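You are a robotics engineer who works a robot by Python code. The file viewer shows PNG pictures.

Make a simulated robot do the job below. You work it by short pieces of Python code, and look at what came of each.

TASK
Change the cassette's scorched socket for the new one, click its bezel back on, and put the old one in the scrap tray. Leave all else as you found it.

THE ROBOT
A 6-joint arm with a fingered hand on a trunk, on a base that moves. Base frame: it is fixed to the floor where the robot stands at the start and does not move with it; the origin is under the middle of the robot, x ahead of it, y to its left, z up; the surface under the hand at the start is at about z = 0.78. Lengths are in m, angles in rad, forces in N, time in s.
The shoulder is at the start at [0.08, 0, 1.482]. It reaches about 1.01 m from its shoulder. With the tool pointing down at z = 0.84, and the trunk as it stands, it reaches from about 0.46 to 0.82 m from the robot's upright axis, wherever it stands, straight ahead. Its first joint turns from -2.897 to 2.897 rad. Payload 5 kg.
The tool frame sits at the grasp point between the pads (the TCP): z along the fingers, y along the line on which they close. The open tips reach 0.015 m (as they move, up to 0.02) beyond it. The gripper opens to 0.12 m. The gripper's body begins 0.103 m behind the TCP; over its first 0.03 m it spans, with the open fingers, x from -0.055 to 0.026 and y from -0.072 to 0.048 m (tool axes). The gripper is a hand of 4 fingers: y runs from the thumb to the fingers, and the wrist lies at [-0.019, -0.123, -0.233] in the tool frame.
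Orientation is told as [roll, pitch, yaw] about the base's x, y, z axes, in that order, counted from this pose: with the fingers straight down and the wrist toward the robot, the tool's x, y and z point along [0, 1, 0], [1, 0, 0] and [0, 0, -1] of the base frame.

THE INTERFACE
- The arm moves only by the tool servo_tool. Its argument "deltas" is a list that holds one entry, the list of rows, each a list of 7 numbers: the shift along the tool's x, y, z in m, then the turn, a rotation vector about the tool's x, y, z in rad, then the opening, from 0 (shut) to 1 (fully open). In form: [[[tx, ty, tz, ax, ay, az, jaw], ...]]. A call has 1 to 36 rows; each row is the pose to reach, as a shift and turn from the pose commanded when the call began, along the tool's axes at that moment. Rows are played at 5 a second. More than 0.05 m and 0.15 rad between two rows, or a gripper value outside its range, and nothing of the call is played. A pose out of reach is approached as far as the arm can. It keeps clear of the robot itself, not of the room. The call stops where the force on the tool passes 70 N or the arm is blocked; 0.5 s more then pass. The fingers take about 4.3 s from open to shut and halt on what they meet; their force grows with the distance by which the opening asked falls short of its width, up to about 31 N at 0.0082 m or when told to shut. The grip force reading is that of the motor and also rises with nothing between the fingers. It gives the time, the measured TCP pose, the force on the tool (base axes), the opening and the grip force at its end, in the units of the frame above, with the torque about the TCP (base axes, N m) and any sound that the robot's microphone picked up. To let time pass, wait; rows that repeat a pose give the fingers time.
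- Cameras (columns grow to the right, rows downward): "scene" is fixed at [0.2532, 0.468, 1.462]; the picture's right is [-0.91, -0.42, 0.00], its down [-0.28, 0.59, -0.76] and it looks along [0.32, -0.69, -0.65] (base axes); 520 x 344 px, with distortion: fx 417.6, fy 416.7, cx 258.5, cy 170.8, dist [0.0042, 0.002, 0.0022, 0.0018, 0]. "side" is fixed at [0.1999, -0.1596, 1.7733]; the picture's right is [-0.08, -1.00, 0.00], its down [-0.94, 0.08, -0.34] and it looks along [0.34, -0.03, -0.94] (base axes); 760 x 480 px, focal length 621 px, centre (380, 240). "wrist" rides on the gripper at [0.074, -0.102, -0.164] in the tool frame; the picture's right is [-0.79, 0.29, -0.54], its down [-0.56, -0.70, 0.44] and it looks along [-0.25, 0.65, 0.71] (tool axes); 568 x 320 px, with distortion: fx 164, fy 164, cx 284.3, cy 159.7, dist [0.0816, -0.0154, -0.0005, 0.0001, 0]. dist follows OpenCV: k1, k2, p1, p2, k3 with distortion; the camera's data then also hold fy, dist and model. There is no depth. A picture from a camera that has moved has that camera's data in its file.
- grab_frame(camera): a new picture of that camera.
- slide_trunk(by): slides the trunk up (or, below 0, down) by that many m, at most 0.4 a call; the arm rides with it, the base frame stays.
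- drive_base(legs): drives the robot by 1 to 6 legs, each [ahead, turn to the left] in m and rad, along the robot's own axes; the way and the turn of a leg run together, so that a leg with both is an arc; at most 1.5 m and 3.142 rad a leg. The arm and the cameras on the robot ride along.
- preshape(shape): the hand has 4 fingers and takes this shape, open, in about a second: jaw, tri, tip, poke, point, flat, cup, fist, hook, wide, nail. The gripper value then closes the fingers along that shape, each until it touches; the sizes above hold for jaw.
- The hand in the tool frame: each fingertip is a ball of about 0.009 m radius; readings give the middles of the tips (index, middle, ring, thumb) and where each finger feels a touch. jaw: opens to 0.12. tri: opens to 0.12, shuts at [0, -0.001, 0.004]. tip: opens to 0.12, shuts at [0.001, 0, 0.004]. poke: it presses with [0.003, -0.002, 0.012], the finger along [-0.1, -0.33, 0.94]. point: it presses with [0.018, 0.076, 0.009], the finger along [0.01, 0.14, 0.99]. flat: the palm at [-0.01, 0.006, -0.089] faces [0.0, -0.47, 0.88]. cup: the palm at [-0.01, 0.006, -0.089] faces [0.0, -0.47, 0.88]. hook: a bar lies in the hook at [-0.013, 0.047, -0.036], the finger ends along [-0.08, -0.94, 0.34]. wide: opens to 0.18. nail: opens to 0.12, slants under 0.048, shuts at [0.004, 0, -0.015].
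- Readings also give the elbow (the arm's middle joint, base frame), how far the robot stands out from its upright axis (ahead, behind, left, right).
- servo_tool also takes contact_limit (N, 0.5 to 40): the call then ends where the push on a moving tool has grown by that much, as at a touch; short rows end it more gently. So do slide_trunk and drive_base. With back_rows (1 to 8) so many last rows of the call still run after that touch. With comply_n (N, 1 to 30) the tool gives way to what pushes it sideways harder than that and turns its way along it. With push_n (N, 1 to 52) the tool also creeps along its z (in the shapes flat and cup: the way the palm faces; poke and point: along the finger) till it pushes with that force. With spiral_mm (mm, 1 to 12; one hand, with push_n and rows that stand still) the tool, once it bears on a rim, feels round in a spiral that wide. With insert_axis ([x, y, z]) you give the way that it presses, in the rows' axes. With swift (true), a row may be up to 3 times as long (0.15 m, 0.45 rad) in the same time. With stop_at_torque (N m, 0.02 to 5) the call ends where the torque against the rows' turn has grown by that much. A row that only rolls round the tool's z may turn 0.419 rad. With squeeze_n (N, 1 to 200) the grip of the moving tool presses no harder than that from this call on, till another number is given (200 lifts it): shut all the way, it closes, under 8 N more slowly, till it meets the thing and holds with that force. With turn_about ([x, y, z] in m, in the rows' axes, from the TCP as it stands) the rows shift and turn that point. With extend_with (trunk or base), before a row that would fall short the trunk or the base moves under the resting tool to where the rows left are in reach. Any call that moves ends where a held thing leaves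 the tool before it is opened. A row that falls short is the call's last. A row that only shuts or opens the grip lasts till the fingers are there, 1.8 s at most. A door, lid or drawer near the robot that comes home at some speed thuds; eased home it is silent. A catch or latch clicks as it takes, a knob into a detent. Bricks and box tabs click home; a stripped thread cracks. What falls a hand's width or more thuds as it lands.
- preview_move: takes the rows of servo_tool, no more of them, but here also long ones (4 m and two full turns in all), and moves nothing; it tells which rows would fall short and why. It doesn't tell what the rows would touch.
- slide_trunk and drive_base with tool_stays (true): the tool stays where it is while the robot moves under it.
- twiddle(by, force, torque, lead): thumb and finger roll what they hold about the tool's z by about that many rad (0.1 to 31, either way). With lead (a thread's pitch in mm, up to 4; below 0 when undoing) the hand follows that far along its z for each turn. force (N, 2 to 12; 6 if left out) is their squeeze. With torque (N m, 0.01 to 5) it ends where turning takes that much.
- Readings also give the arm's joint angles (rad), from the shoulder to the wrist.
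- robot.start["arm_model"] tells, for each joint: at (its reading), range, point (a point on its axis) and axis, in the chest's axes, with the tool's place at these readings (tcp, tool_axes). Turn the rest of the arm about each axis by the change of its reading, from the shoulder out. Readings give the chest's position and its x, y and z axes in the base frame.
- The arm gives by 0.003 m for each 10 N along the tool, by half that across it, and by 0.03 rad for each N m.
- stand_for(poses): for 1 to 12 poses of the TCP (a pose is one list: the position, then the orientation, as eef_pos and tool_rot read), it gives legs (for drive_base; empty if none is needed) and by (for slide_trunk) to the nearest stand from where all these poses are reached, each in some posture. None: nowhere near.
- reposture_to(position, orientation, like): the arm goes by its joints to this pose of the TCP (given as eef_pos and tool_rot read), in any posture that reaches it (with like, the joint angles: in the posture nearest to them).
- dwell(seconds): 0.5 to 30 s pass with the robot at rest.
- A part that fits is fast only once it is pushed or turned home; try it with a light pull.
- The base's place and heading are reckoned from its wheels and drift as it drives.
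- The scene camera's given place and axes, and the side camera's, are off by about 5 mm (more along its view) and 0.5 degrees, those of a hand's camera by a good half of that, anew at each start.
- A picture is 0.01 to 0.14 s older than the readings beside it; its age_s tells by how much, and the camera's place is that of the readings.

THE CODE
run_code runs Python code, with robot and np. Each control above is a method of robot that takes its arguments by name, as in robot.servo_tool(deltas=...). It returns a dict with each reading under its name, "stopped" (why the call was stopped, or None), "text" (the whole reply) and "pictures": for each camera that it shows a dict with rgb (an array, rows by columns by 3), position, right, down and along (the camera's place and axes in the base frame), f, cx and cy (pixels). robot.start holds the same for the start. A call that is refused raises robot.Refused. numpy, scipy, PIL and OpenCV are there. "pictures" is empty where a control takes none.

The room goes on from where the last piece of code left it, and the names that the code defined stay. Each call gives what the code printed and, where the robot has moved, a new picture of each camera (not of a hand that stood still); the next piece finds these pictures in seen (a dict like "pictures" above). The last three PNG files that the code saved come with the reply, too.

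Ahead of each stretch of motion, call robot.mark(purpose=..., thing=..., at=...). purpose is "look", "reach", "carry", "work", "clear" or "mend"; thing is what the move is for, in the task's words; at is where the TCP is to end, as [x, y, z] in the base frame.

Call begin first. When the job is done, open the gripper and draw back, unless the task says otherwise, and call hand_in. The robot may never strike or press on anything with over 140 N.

Request:
begin()

```text
The code runs in /workdir/runs/start0.
time_s: 0.0
eef_pos: [0.4089, -0.4729, 1.0055]
tool_rot: [0.0, 0.0, -0.001]
force: [-0.6, 0.4, 0.1]
torque: [0.05, -0.04, 0.01]
opening: 0.1195
finger_force: 0.1
shape: jaw
fingertips: [[0.0079, 0.0679, 0.0041], [-0.0139, 0.0692, 0.0049], [-0.0369, 0.0689, 0.0002], [0.0003, -0.0692, 0.0027]]
joint angles: [1.175, 0.442, 0.0, 1.564, 0.593, -1.696, -1.004]
elbow: [0.1607, -0.1947, 1.1292]
trunk travel left (down, up): [-0.761, 0.079]
robot x, y, heading: [0.0009, -0.001, 0.001]
stands out: [0.501, 0.296, 0.338, 0.546]
chest position: [-0.0008, 0.0, 1.4808]
chest axes: [[1.0, 0.0, -0.0001], [0.0, 1.0, 0.0002], [0.0001, -0.0002, 1.0]]
at 0 s; pictures: scene, wrist, side
```

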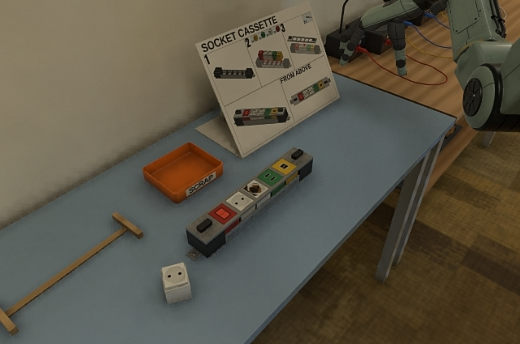

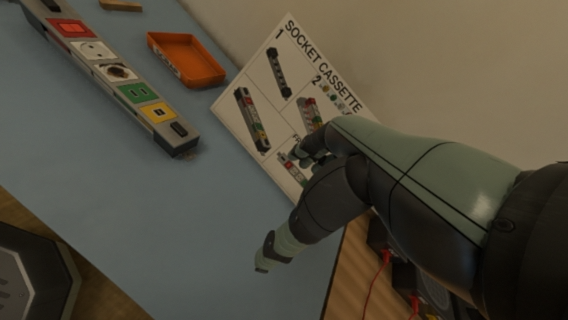

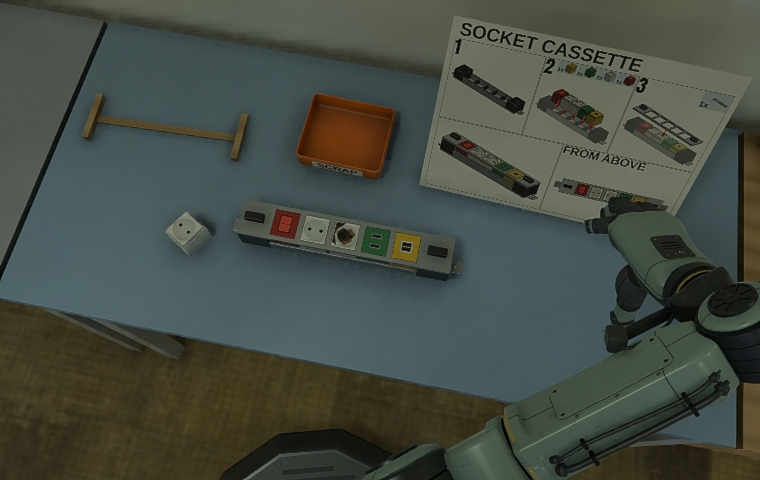

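```python
from PIL import Image
import cv2, json
print(robot.start.keys())
P=robot.start['pictures']
for k,v in P.items():
    print(k,{a:(b if a!='rgb' else b.shape) for a,b in v.items()})
def crop(pic,box,s,name):
    im=Image.fromarray(pic['rgb']).crop(box)
    im=im.resize((im.width*s,im.height*s),Image.BICUBIC); im.save(name)
crop(P['side'],(410,0,760,240),4,'a.png')
crop(P['side'],(150,170,480,300),5,'b.png')
crop(P['scene'],(140,130,330,320),6,'c.png')
print(robot.start['arm_model'])
```

```text
dict_keys(['stopped', 'text', 'time_s', 'eef_pos', 'tool_rot', 'force', 'torque', 'opening', 'finger_force', 'shape', 'fingertips', 'joint angles', 'elbow', 'trunk travel left (down, up)', 'robot x, y, heading', 'stands out', 'chest position', 'chest axes', 'pictures', 'arm_model'])
scene {'position': array([0.2532, 0.468 , 1.462 ]), 'right': array([-0.9056, -0.4242,  0.    ]), 'down': array([-0.2764,  0.5901, -0.7585]), 'along': array([ 0.3217, -0.6869, -0.6516]), 'f': 417.6, 'cx': 258.5, 'cy': 170.8, 'fy': 416.7, 'dist': array([0.0042, 0.002 , 0.0022, 0.0018, 0.    ]), 'model': 'radial', 'age_s': 0.084, 'rgb': (344, 520, 3)}
wrist {'position': array([ 0.3068, -0.3991,  1.1696]), 'right': array([ 0.2885, -0.7903,  0.5405]), 'down': array([-0.7002, -0.5592, -0.4439]), 'along': array([ 0.6531, -0.2504, -0.7147]), 'f': 164.0, 'cx': 284.3, 'cy': 159.7, 'fy': 164.0, 'dist': array([ 0.0816, -0.0154, -0.0005,  0.0001,  0.    ]), 'model': 'radial', 'age_s': 0.091, 'rgb': (320, 568, 3)}
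side {'position': array([ 0.1999, -0.1596,  1.7733]), 'right': array([-0.0799, -0.9968,  0.    ]), 'down': array([-0.9383,  0.0752, -0.3374]), 'along': array([ 0.3363, -0.027 , -0.9414]), 'f': 620.7, 'cx': 380.0, 'cy': 240.0, 'age_s': 0.094, 'rgb': (480, 760, 3)}
{'at': [1.17461, 0.44087, 0.0, 1.56364, 0.59359, -1.69594, -1.00426], 'range': [[-2.86234, 2.86234], [-1.15192, 2.16421], [0.0, 0.0], [0.03491, 2.56563], [-2.86234, 2.86234], [-2.00713, 2.00713], [-3.00197, 3.00197]], 'point': [[0.0799, 0.0003, 0.1051], [0.0799, 0.0002, 0.0001], [0.1, -0.0479, -0.1104], [0.1605, -0.1924, -0.3516], [0.2049, -0.2984, -0.341], [0.2858, -0.4919, -0.2438], [0.3279, -0.4919, -0.2997]], 'axis': [[0.0001, -0.0002, -1.0], [-0.9225, -0.3859, 0.0], [0.0, 0.0, 0.0], [-0.9225, -0.3859, 0.0], [0.3502, -0.8371, 0.4204], [-0.674, -0.5368, -0.5075], [0.6017, -0.0003, -0.7988]], 'slides': [False, False, False, False, False, False, False], 'tcp': [0.4087, -0.4725, -0.4768], 'tool_axes': [[0.0001, 1.0, -0.0003], [1.0, -0.0001, -0.0002], [-0.0002, -0.0003, -1.0]]}
at 0 s; pictures: a.png, b.png, c.png
```

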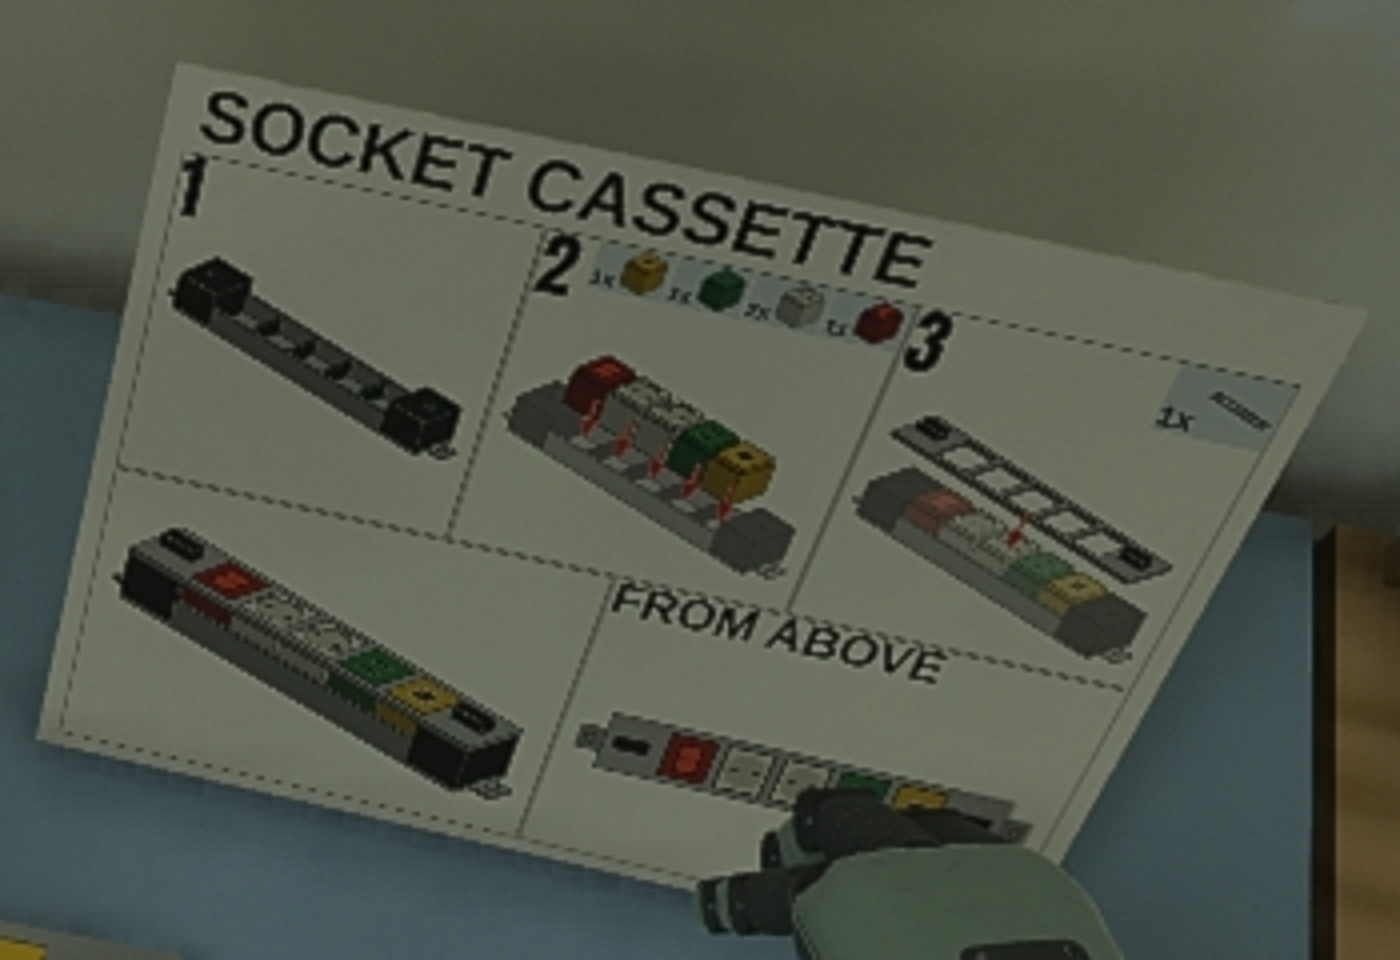

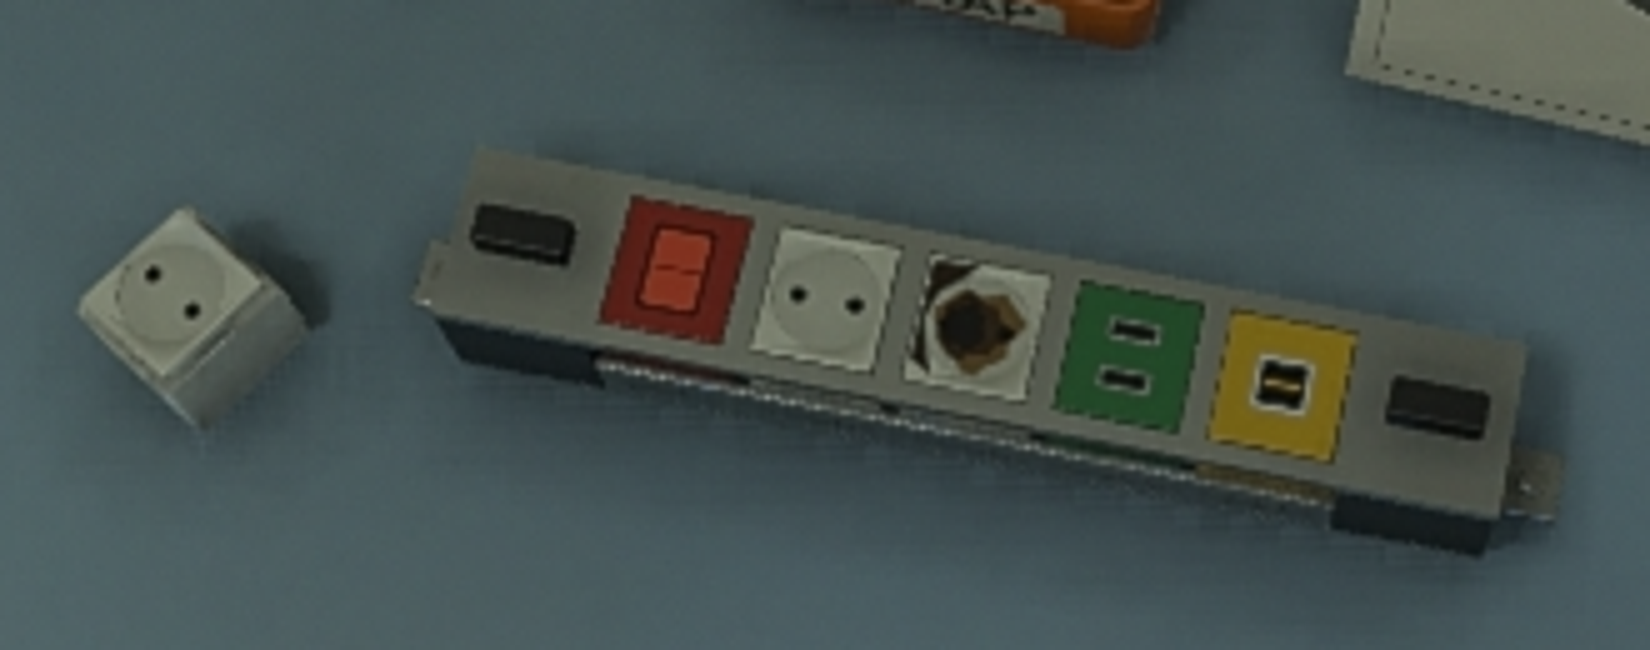

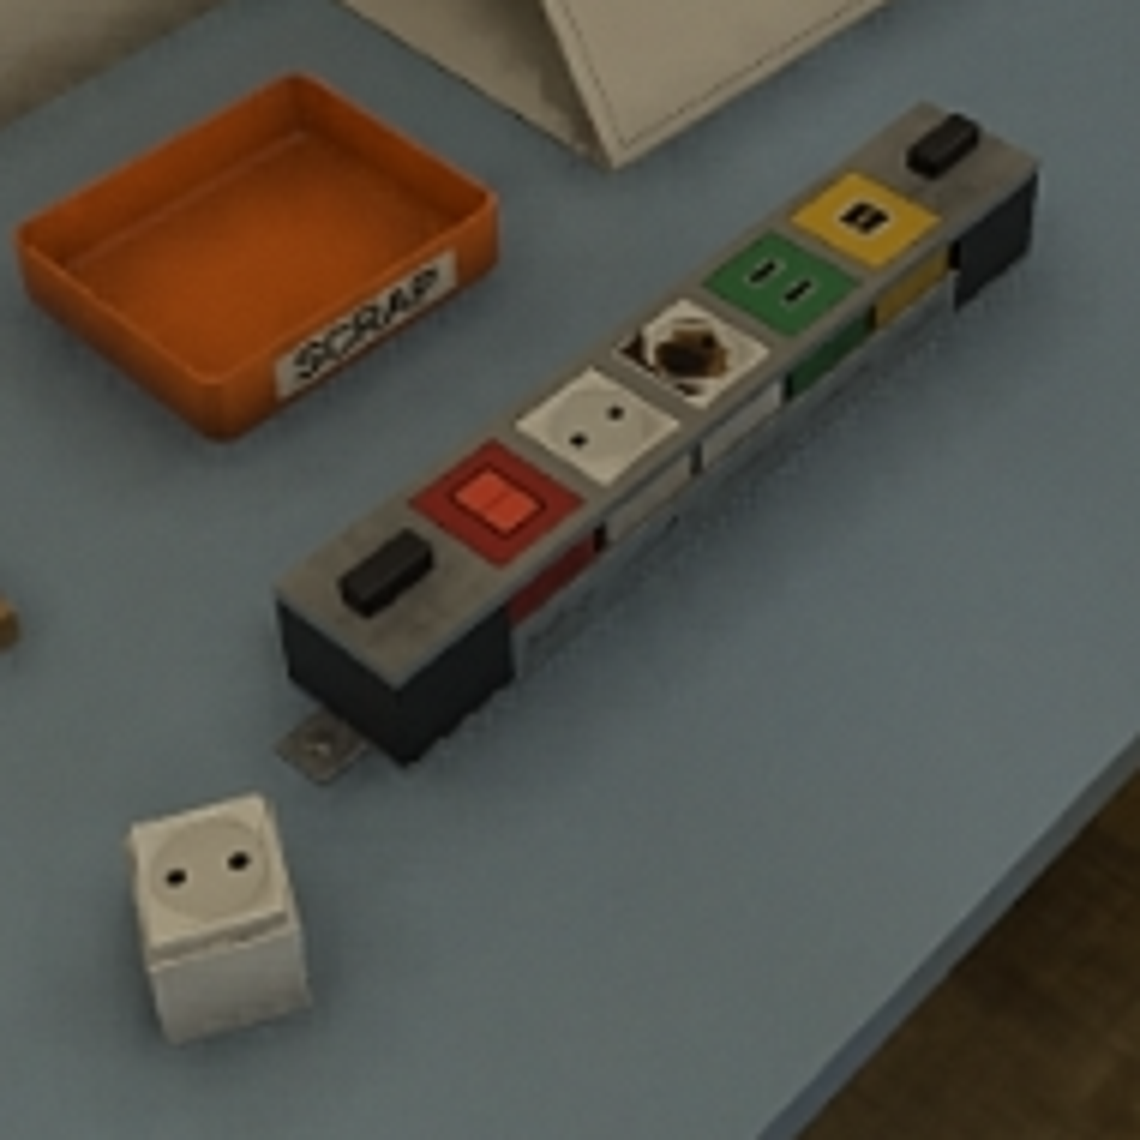

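```python
def grab(cam,n=8):
    fr=[robot.grab_frame(camera=cam) for i in range(n)]
    p=dict(fr[-1]['pictures'][cam])
    p['rgbf']=np.mean([f['pictures'][cam]['rgb'].astype(float) for f in fr],0)
    p['rgb']=np.clip(p['rgbf']+.5,0,255).astype(np.uint8)
    return p
S0={c:grab(c) for c in ['scene','side','wrist']}
def crop(pic,box,s,name,gain=1.0,gamma=1.0):
    a=pic.get('rgbf',pic['rgb'].astype(float))
    x0,y0,x1,y1=box
    a=a[y0:y1,x0:x1]
    a=cv2.resize(a,None,fx=s,fy=s,interpolation=cv2.INTER_CUBIC)
    a=np.clip(a*gain/255,0,1)**gamma*255
    Image.fromarray(a.astype(np.uint8)).save(name)
crop(S0['scene'],(190,0,350,160),7,'a.png',1.4)
crop(S0['wrist'],(0,0,240,170),6,'b.png',1.6)
crop(S0['side'],(60,70,420,200),4,'c.png',1.6)
```

```text
at 0 s; pictures: a.png, b.png, c.png
```

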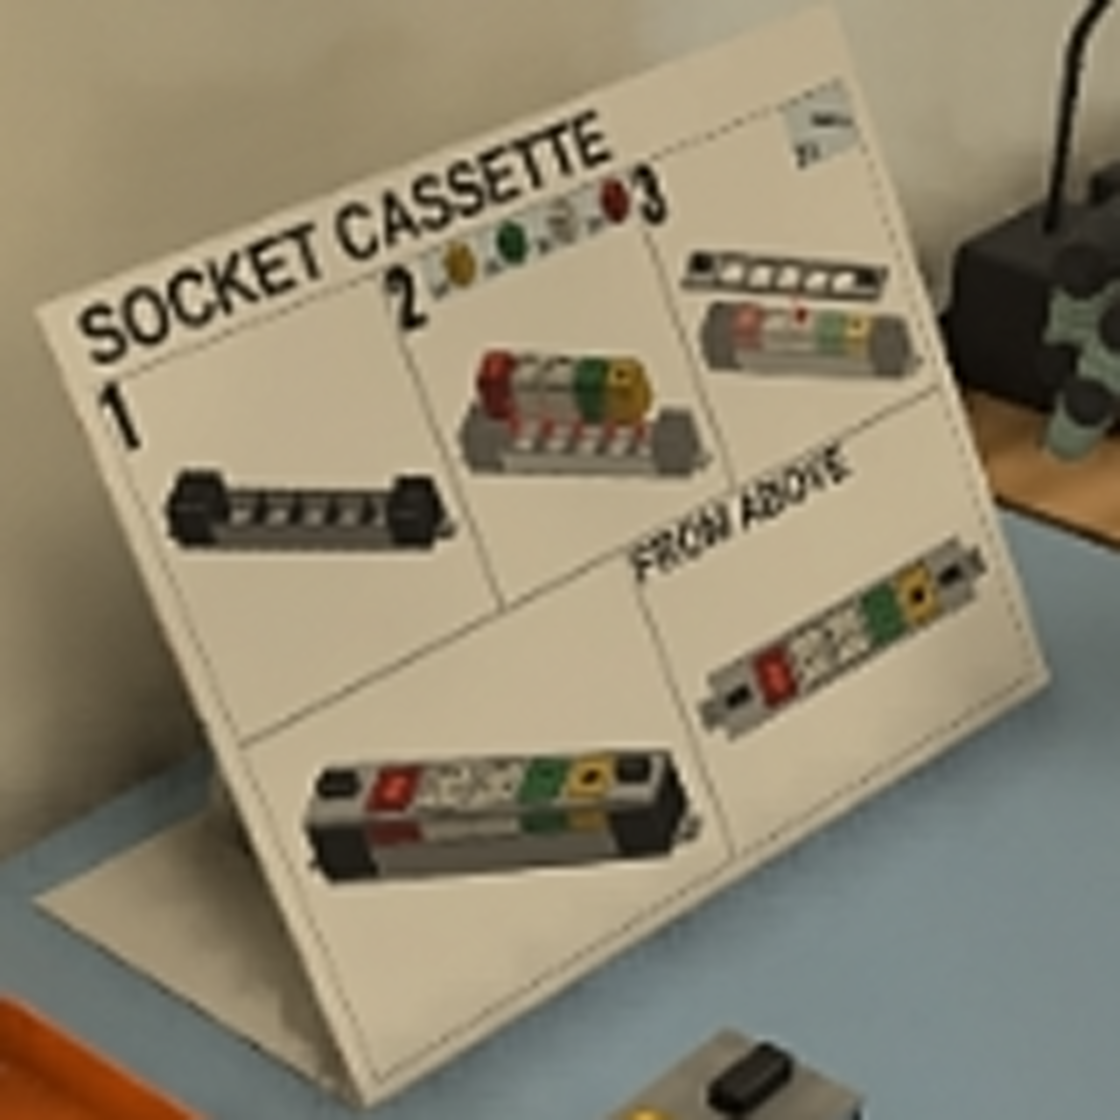

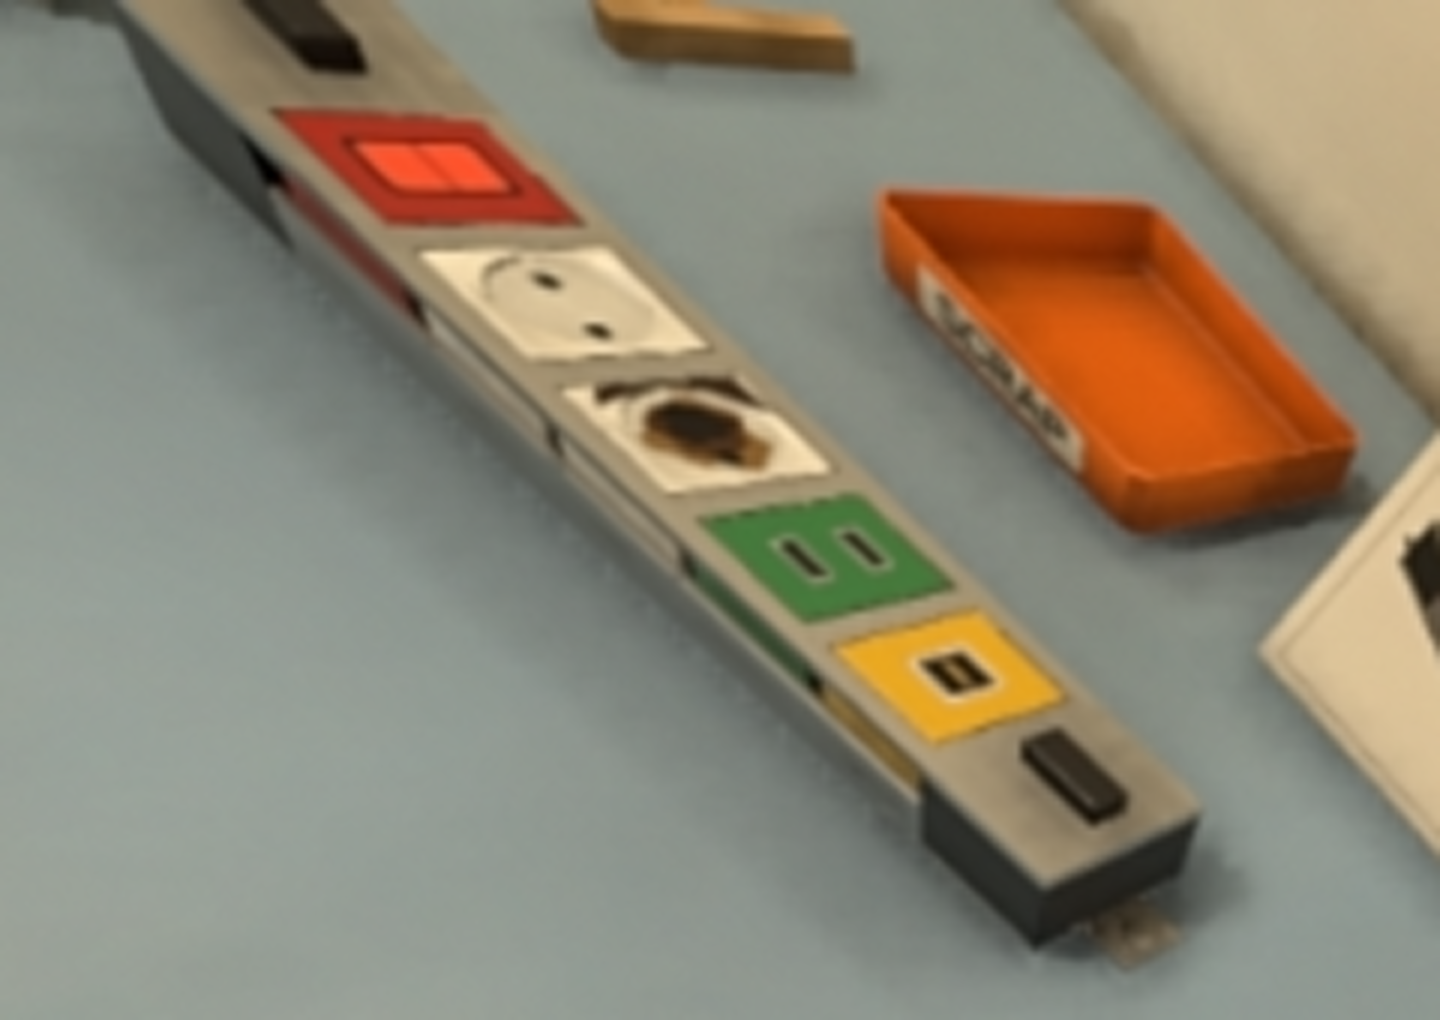

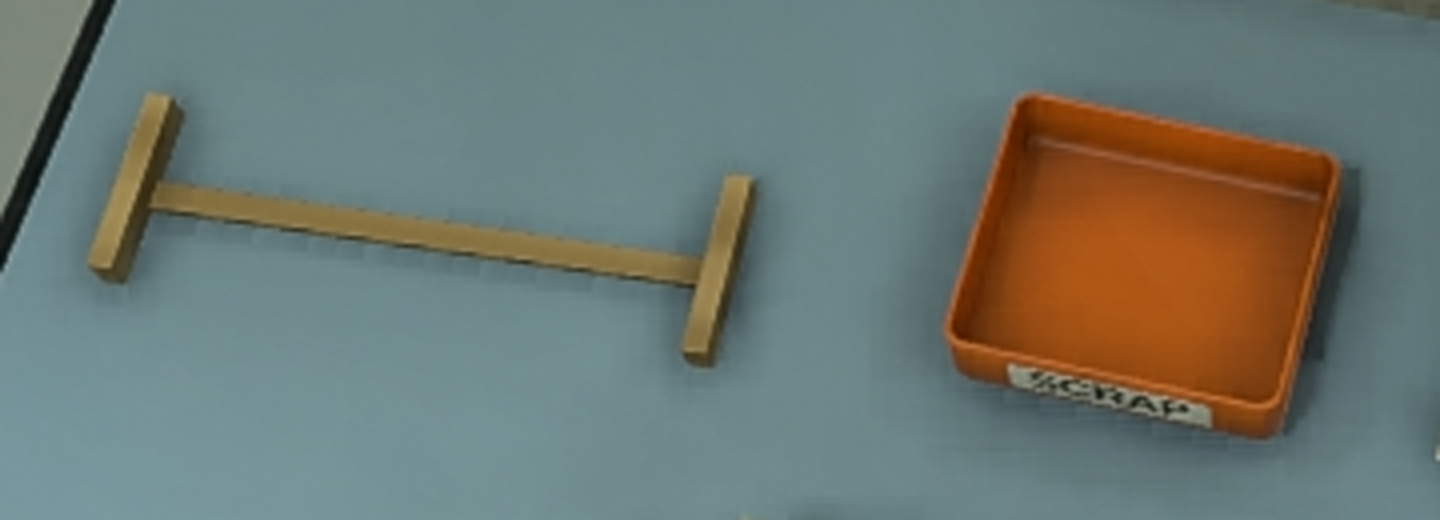

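```python
from scipy.optimize import least_squares
from scipy.spatial.transform import Rotation as Rot
def KD(p):
    K=np.array([[p['f'],0,p['cx']],[0,p.get('fy',p['f']),p['cy']],[0,0,1.]])
    return K,np.array(p.get('dist',np.zeros(5)),float)
def Rc(p):
    R=np.array([p['right'],p['down'],p['along']],float)
    u,s,vt=np.linalg.svd(R); return u@vt
def proj(p,X):
    X=np.atleast_2d(np.array(X,float)); K,D=KD(p)
    Xc=(X-p['position'])@Rc(p).T
    uv,_=cv2.projectPoints(Xc,np.zeros(3),np.zeros(3),K,D)
    return uv.reshape(-1,2)
def ray(p,uv):
    K,D=KD(p)
    n=cv2.undistortPointsIter(np.array(uv,float).reshape(1,1,2),K,D,None,None,(3,100,1e-9)).ravel()
    d=np.array([n[0],n[1],1])@Rc(p); return d/np.linalg.norm(d)
def onz(p,uv,z):
    d=ray(p,uv); return p['position']+d*(z-p['position'][2])/d[2]
def tri(obs):
    A=np.zeros((3,3));b=np.zeros(3)
    for p,uv in obs:
        d=ray(p,uv);M=np.eye(3)-np.outer(d,d);A+=M;b+=M@p['position']
    X=np.linalg.solve(A,b)
    return X,[np.round(proj(p,X)[0]-uv,1) for p,uv in obs]
np.set_printoptions(precision=4,suppress=True,linewidth=160)
sd=lambda u,v:np.array([150+u/5,170+v/5])
sc=lambda u,v:np.array([140+u/6,130+v/6])
wr=lambda u,v:np.array([u/6,v/6])
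pts={
'bezLfar':(sd(478,148),sc(275,592),None),
'bezLnear':(sd(432,310),sc(393,682),None),
'bezRfar':(sd(1527,343),sc(922,100),wr(1200,808)),
'bezRnear':(sd(1499,518),sc(1040,158),wr(1045,887)),
'hole1':(sd(797,294),sc(578,440),wr(545,281)),
'hole2':(sd(855,305),sc(616,412),wr(597,331)),
'red':(sd(676,270),sc(497,501),wr(432,167)),
'yel':(sd(1282,385),sc(864,217),wr(955,673)),
'usb1':(sd(1134,331),sc(763,272),wr(860,548)),
'usb2':(sd(1124,380),sc(797,291),wr(802,558)),
'new1':(sd(152,274),sc(176,877),None),
'new2':(sd(192,311),sc(238,860),None),
'gripL':(sd(522,227),sc(385,565),None),
'gripR':(sd(1438,400),sc(943,138),wr(1074,768)),
'screwL':(sd(438,270),sc(320,744),None),
'screwR':(sd(1527,485),None,wr(1132,932)),
}
for k,v in pts.items():
    obs=[(S0[c],uv) for c,uv in zip(['side','scene','wrist'],v) if uv is not None]
    print(k,*tri(obs), tri(obs[:2])[0])
crop(S0['side'],(155,200,220,265),16,'a.png',1.7)
crop(S0['scene'],(150,235,215,310),14,'b.png',1.5)
crop(S0['side'],(430,45,640,210),7,'c.png',1.9)
```

```text
bezLfar [0.6208 0.0277 0.8351] [array([0.3, 1.2]), array([-0.9, -0.5])] [0.6208 0.0277 0.8351]
bezLnear [0.566  0.0433 0.834 ] [array([0.2, 1. ]), array([-0.7, -0.4])] [0.566  0.0433 0.834 ]
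bezRfar [ 0.5265 -0.3119  0.8354] [array([2.9, 0.5]), array([-1.5, -0.3]), array([-2.3, -0.2])] [ 0.5233 -0.3066  0.8406]
bezRnear [ 0.4702 -0.297   0.834 ] [array([ 3.3, -0. ]), array([-1.6, -0.1]), array([-3.4, -0.1])] [ 0.4665 -0.2908  0.8407]
hole1 [ 0.5644 -0.0784  0.8316] [array([ 2.8, -0. ]), array([-1.4,  0.3]), array([-3.1, -1.2])] [ 0.5604 -0.0748  0.8384]
hole2 [ 0.559  -0.097   0.8316] [array([2.7, 0. ]), array([-1.5,  0.1]), array([-3.2, -1. ])] [ 0.555  -0.0932  0.8381]
red [ 0.5754 -0.0394  0.833 ] [array([ 2.5, -0. ]), array([-1.4,  0.2]), array([-3.1, -1.2])] [ 0.5715 -0.0363  0.8392]
yel [ 0.5195 -0.2323  0.8349] [array([2.9, 0. ]), array([-1.6, -0.1]), array([-3.1, -0.3])] [ 0.5157 -0.2273  0.8408]
usb1 [ 0.5417 -0.1863  0.8344] [array([2.7, 0.1]), array([-1.5, -0.1]), array([-2.9, -0.5])] [ 0.5379 -0.1819  0.8404]
usb2 [ 0.5257 -0.1817  0.8346] [array([ 2.7, -0.1]), array([-1.6, -0.1]), array([-3.3, -0.4])] [ 0.5218 -0.1774  0.8403]
new1 [0.5867 0.1341 0.833 ] [array([0.2, 0.7]), array([-0.5, -0.3])] [0.5867 0.1341 0.833 ]
new2 [0.5732 0.121  0.8326] [array([0.1, 0.5]), array([-0.4, -0.2])] [0.5732 0.121  0.8326]
gripL [0.5867 0.0114 0.8477] [array([0.2, 1. ]), array([-0.8, -0.4])] [0.5867 0.0114 0.8477]
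gripR [ 0.5062 -0.2799  0.8452] [array([2.9, 0.5]), array([-1.8, -0.4]), array([-2.8, -0.1])] [ 0.5028 -0.2749  0.8504]
screwL [0.5949 0.0496 0.7946] [array([0.3, 1.4]), array([-1. , -0.6])] [0.5949 0.0496 0.7946]
screwR [ 0.503  -0.3133  0.771 ] [array([ 0.9, -2. ]), array([-1.7,  0.7])] [ 0.503  -0.3133  0.771 ]
at 0 s; pictures: a.png, b.png, c.png
```

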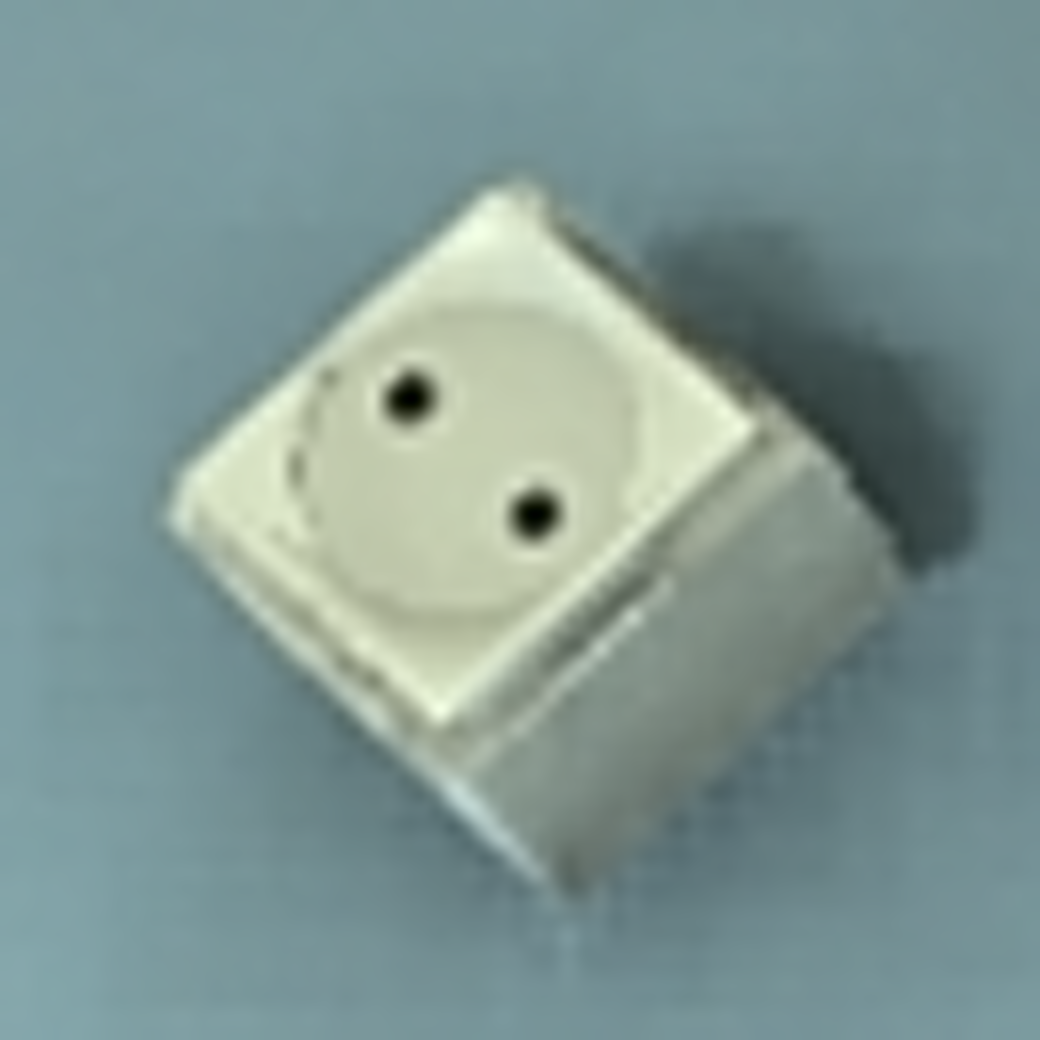

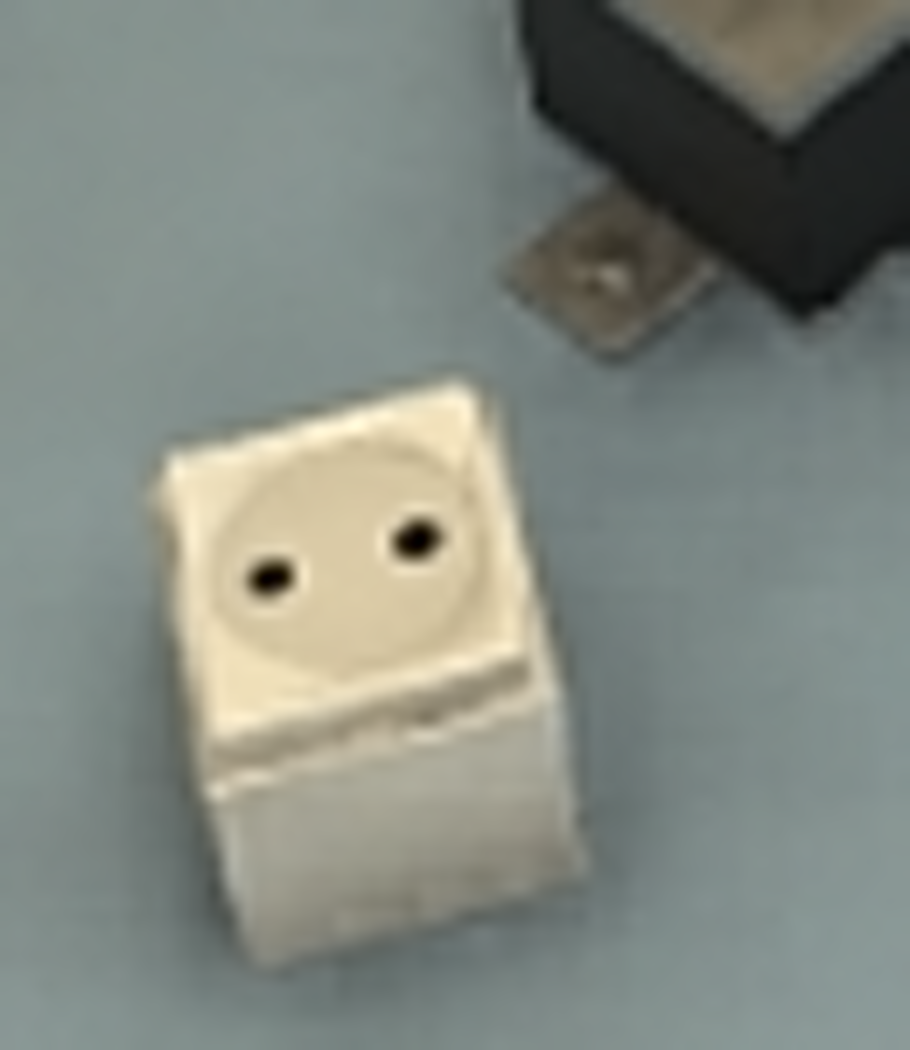

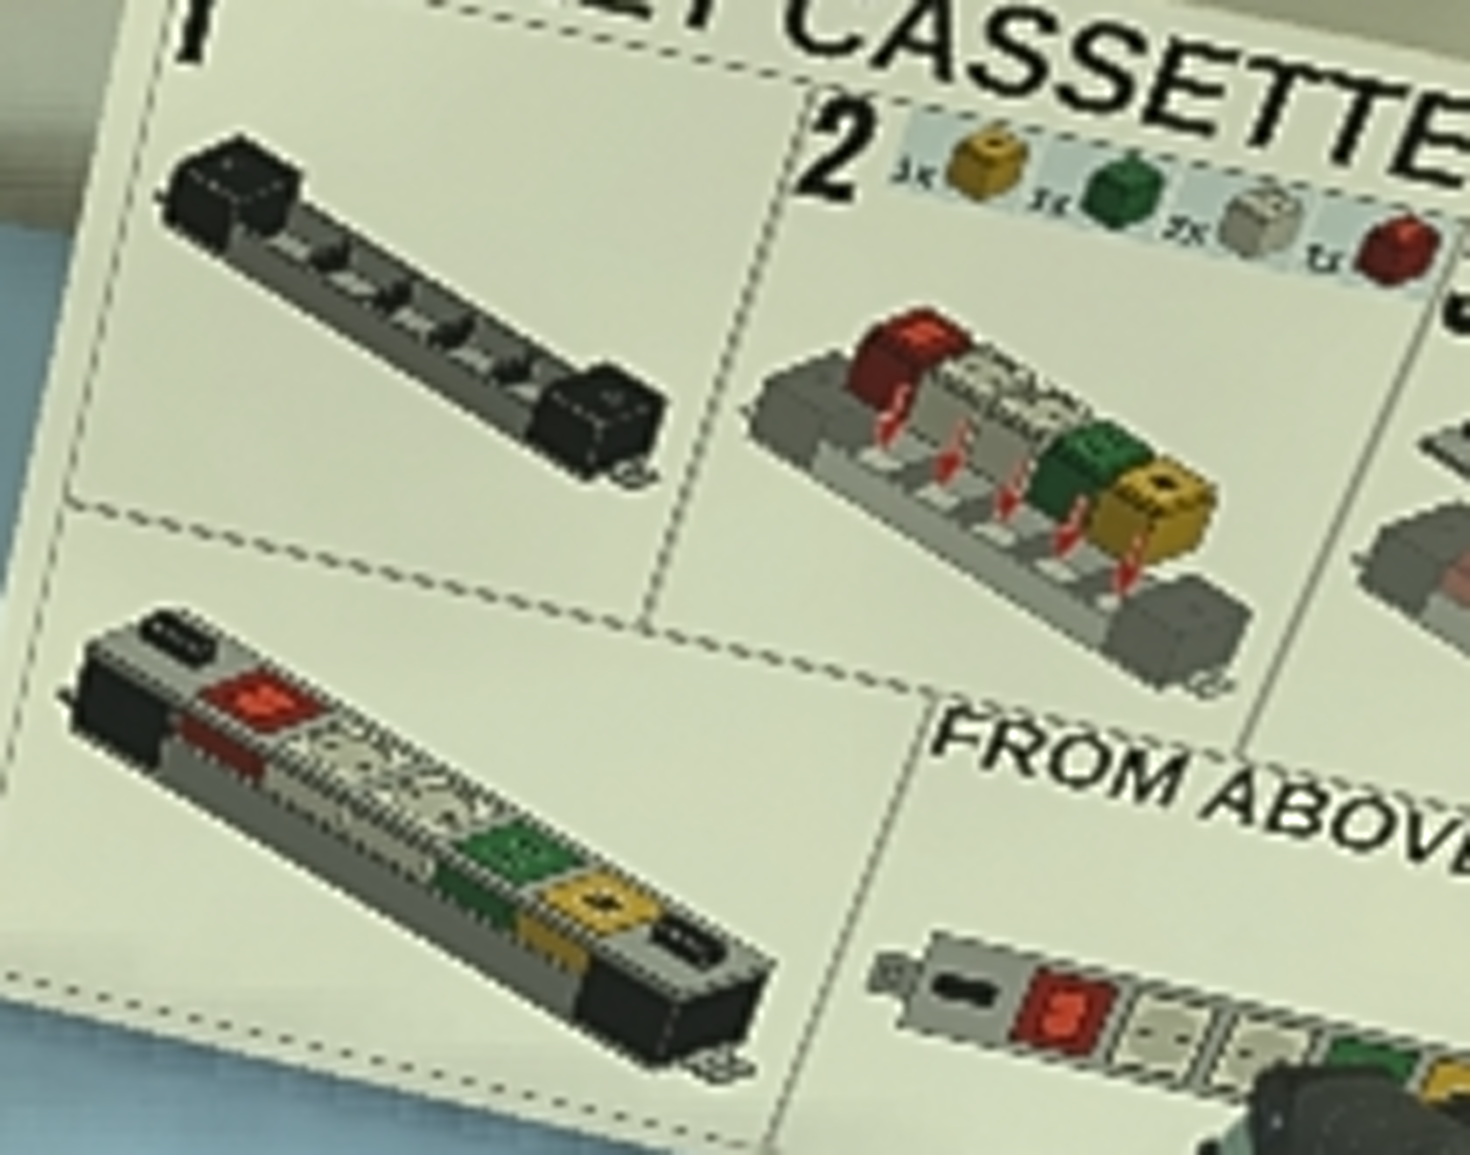

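```python
R0=np.array([[0,1,0],[1,0,0],[0,0,-1.]]).T
def Rtool(rpy): return Rot.from_euler('xyz',rpy).as_matrix()@R0
st=robot.start
def tips(r): return np.array(r['eef_pos'])+np.array(r['fingertips'])@Rtool(r['tool_rot']).T
def cropm(pic,box,s,name,gain=1.0,gamma=1.0,pts=None,segs=None,balls=None,off=0.5):
    a=pic.get('rgbf',pic['rgb'].astype(float))
    x0,y0,x1,y1=box
    a=a[y0:y1,x0:x1]
    a=cv2.resize(a,None,fx=s,fy=s,interpolation=cv2.INTER_CUBIC)
    a=(np.clip(a*gain/255,0,1)**gamma*255).astype(np.uint8).copy()
    T=lambda uv:tuple(np.round((uv+off-[x0,y0])*s-0.5).astype(int).tolist())
    if pts is not None:
        for uv in proj(pic,pts): cv2.circle(a,T(uv),3,(255,0,255),-1)
    if segs is not None:
        for A,B in segs:
            uv=proj(pic,np.linspace(A,B,10))
            for i in range(9): cv2.line(a,T(uv[i]),T(uv[i+1]),(255,0,255),1,cv2.LINE_AA)
    if balls is not None:
        for X in balls:
            d=X-pic['position'];d/=np.linalg.norm(d);e1=np.cross(d,[0.1,0.2,1]);e1/=np.linalg.norm(e1);e2=np.cross(d,e1)
            th=np.linspace(0,2*np.pi,25)[:,None]
            uv=proj(pic,X+0.009*(np.cos(th)*e1+np.sin(th)*e2))
            for i in range(24): cv2.line(a,T(uv[i]),T(uv[i+1]),(0,255,255),1,cv2.LINE_AA)
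    Image.fromarray(a).save(name)
cropm(S0['scene'],(325,0,435,90),12,'a.png',1.8,0.8,balls=tips(st))
cropm(S0['wrist'],(230,110,400,290),6,'b.png',1.8,0.8,balls=tips(st))
cropm(S0['side'],(570,180,720,360),6,'c.png',1.8,0.8,balls=tips(st))
s2=lambda u,v:np.array([60+u/4,70+v/4])
for n,uv,z in [('restL far',s2(160,95),.80),('restL near',s2(100,267),.80),('restR far',s2(739,177),.80),('restR near',s2(696,353),.80),
  ('tray',s2(1022,92),.81),('tray',s2(1342,156),.81),('tray',s2(1285,412),.81),('tray',s2(942,340),.81),('card bl',(420,184),.783),('table',(0,298),.783),('table',(737,447),.783)]:
    print(n,onz(S0['side'],uv,z))
print('card tl',tri([(S0['side'],np.array([454.5,16])),(S0['scene'],np.array([195,44.3]))]))
print('card tr',tri([(S0['side'],np.array([752,78])),(S0['scene'],np.array([309,0.5]))]))
print('card bl',tri([(S0['side'],np.array([419.3,184.5])),(S0['scene'],np.array([242,158]))]))
print('tray',tri([(S0['side'],s2(947,338)),(S0['scene'],sc(213,383))]),tri([(S0['side'],s2(1338,160)),(S0['scene'],sc(297,73))]))
```

```text
restL far [0.8701 0.2977 0.8   ]
restL near [0.783  0.3179 0.8   ]
restR far [0.8062 0.0355 0.8   ]
restR near [0.7194 0.0548 0.8   ]
tray [ 0.8338 -0.0939  0.81  ]
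tray [ 0.7892 -0.2346  0.81  ]
tray [ 0.6656 -0.1991  0.81  ]
tray [ 0.7118 -0.0537  0.81  ]
card bl [ 0.652  -0.2661  0.783 ]
table [0.5028 0.4413 0.783 ]
table [ 0.1787 -0.7001  0.783 ]
card tl (array([ 0.7836, -0.3124,  1.0528]), [array([0.2, 0.7]), array([-0.4, -0.3])])
card tr (array([ 0.6443, -0.7   ,  1.0565]), [array([0.3, 2.3]), array([-0.9, -0.6])])
card bl (array([ 0.644 , -0.2637,  0.7945]), [array([0.2, 1. ]), array([-0.6, -0.3])])
tray (array([ 0.7037, -0.0576,  0.8229]), [array([0.3, 1. ]), array([-0.7, -0.4])]) (array([ 0.7768, -0.2317,  0.8245]), [array([0.2, 0.8]), array([-0.5, -0.3])])
at 0 s; pictures: a.png, b.png, c.png
```

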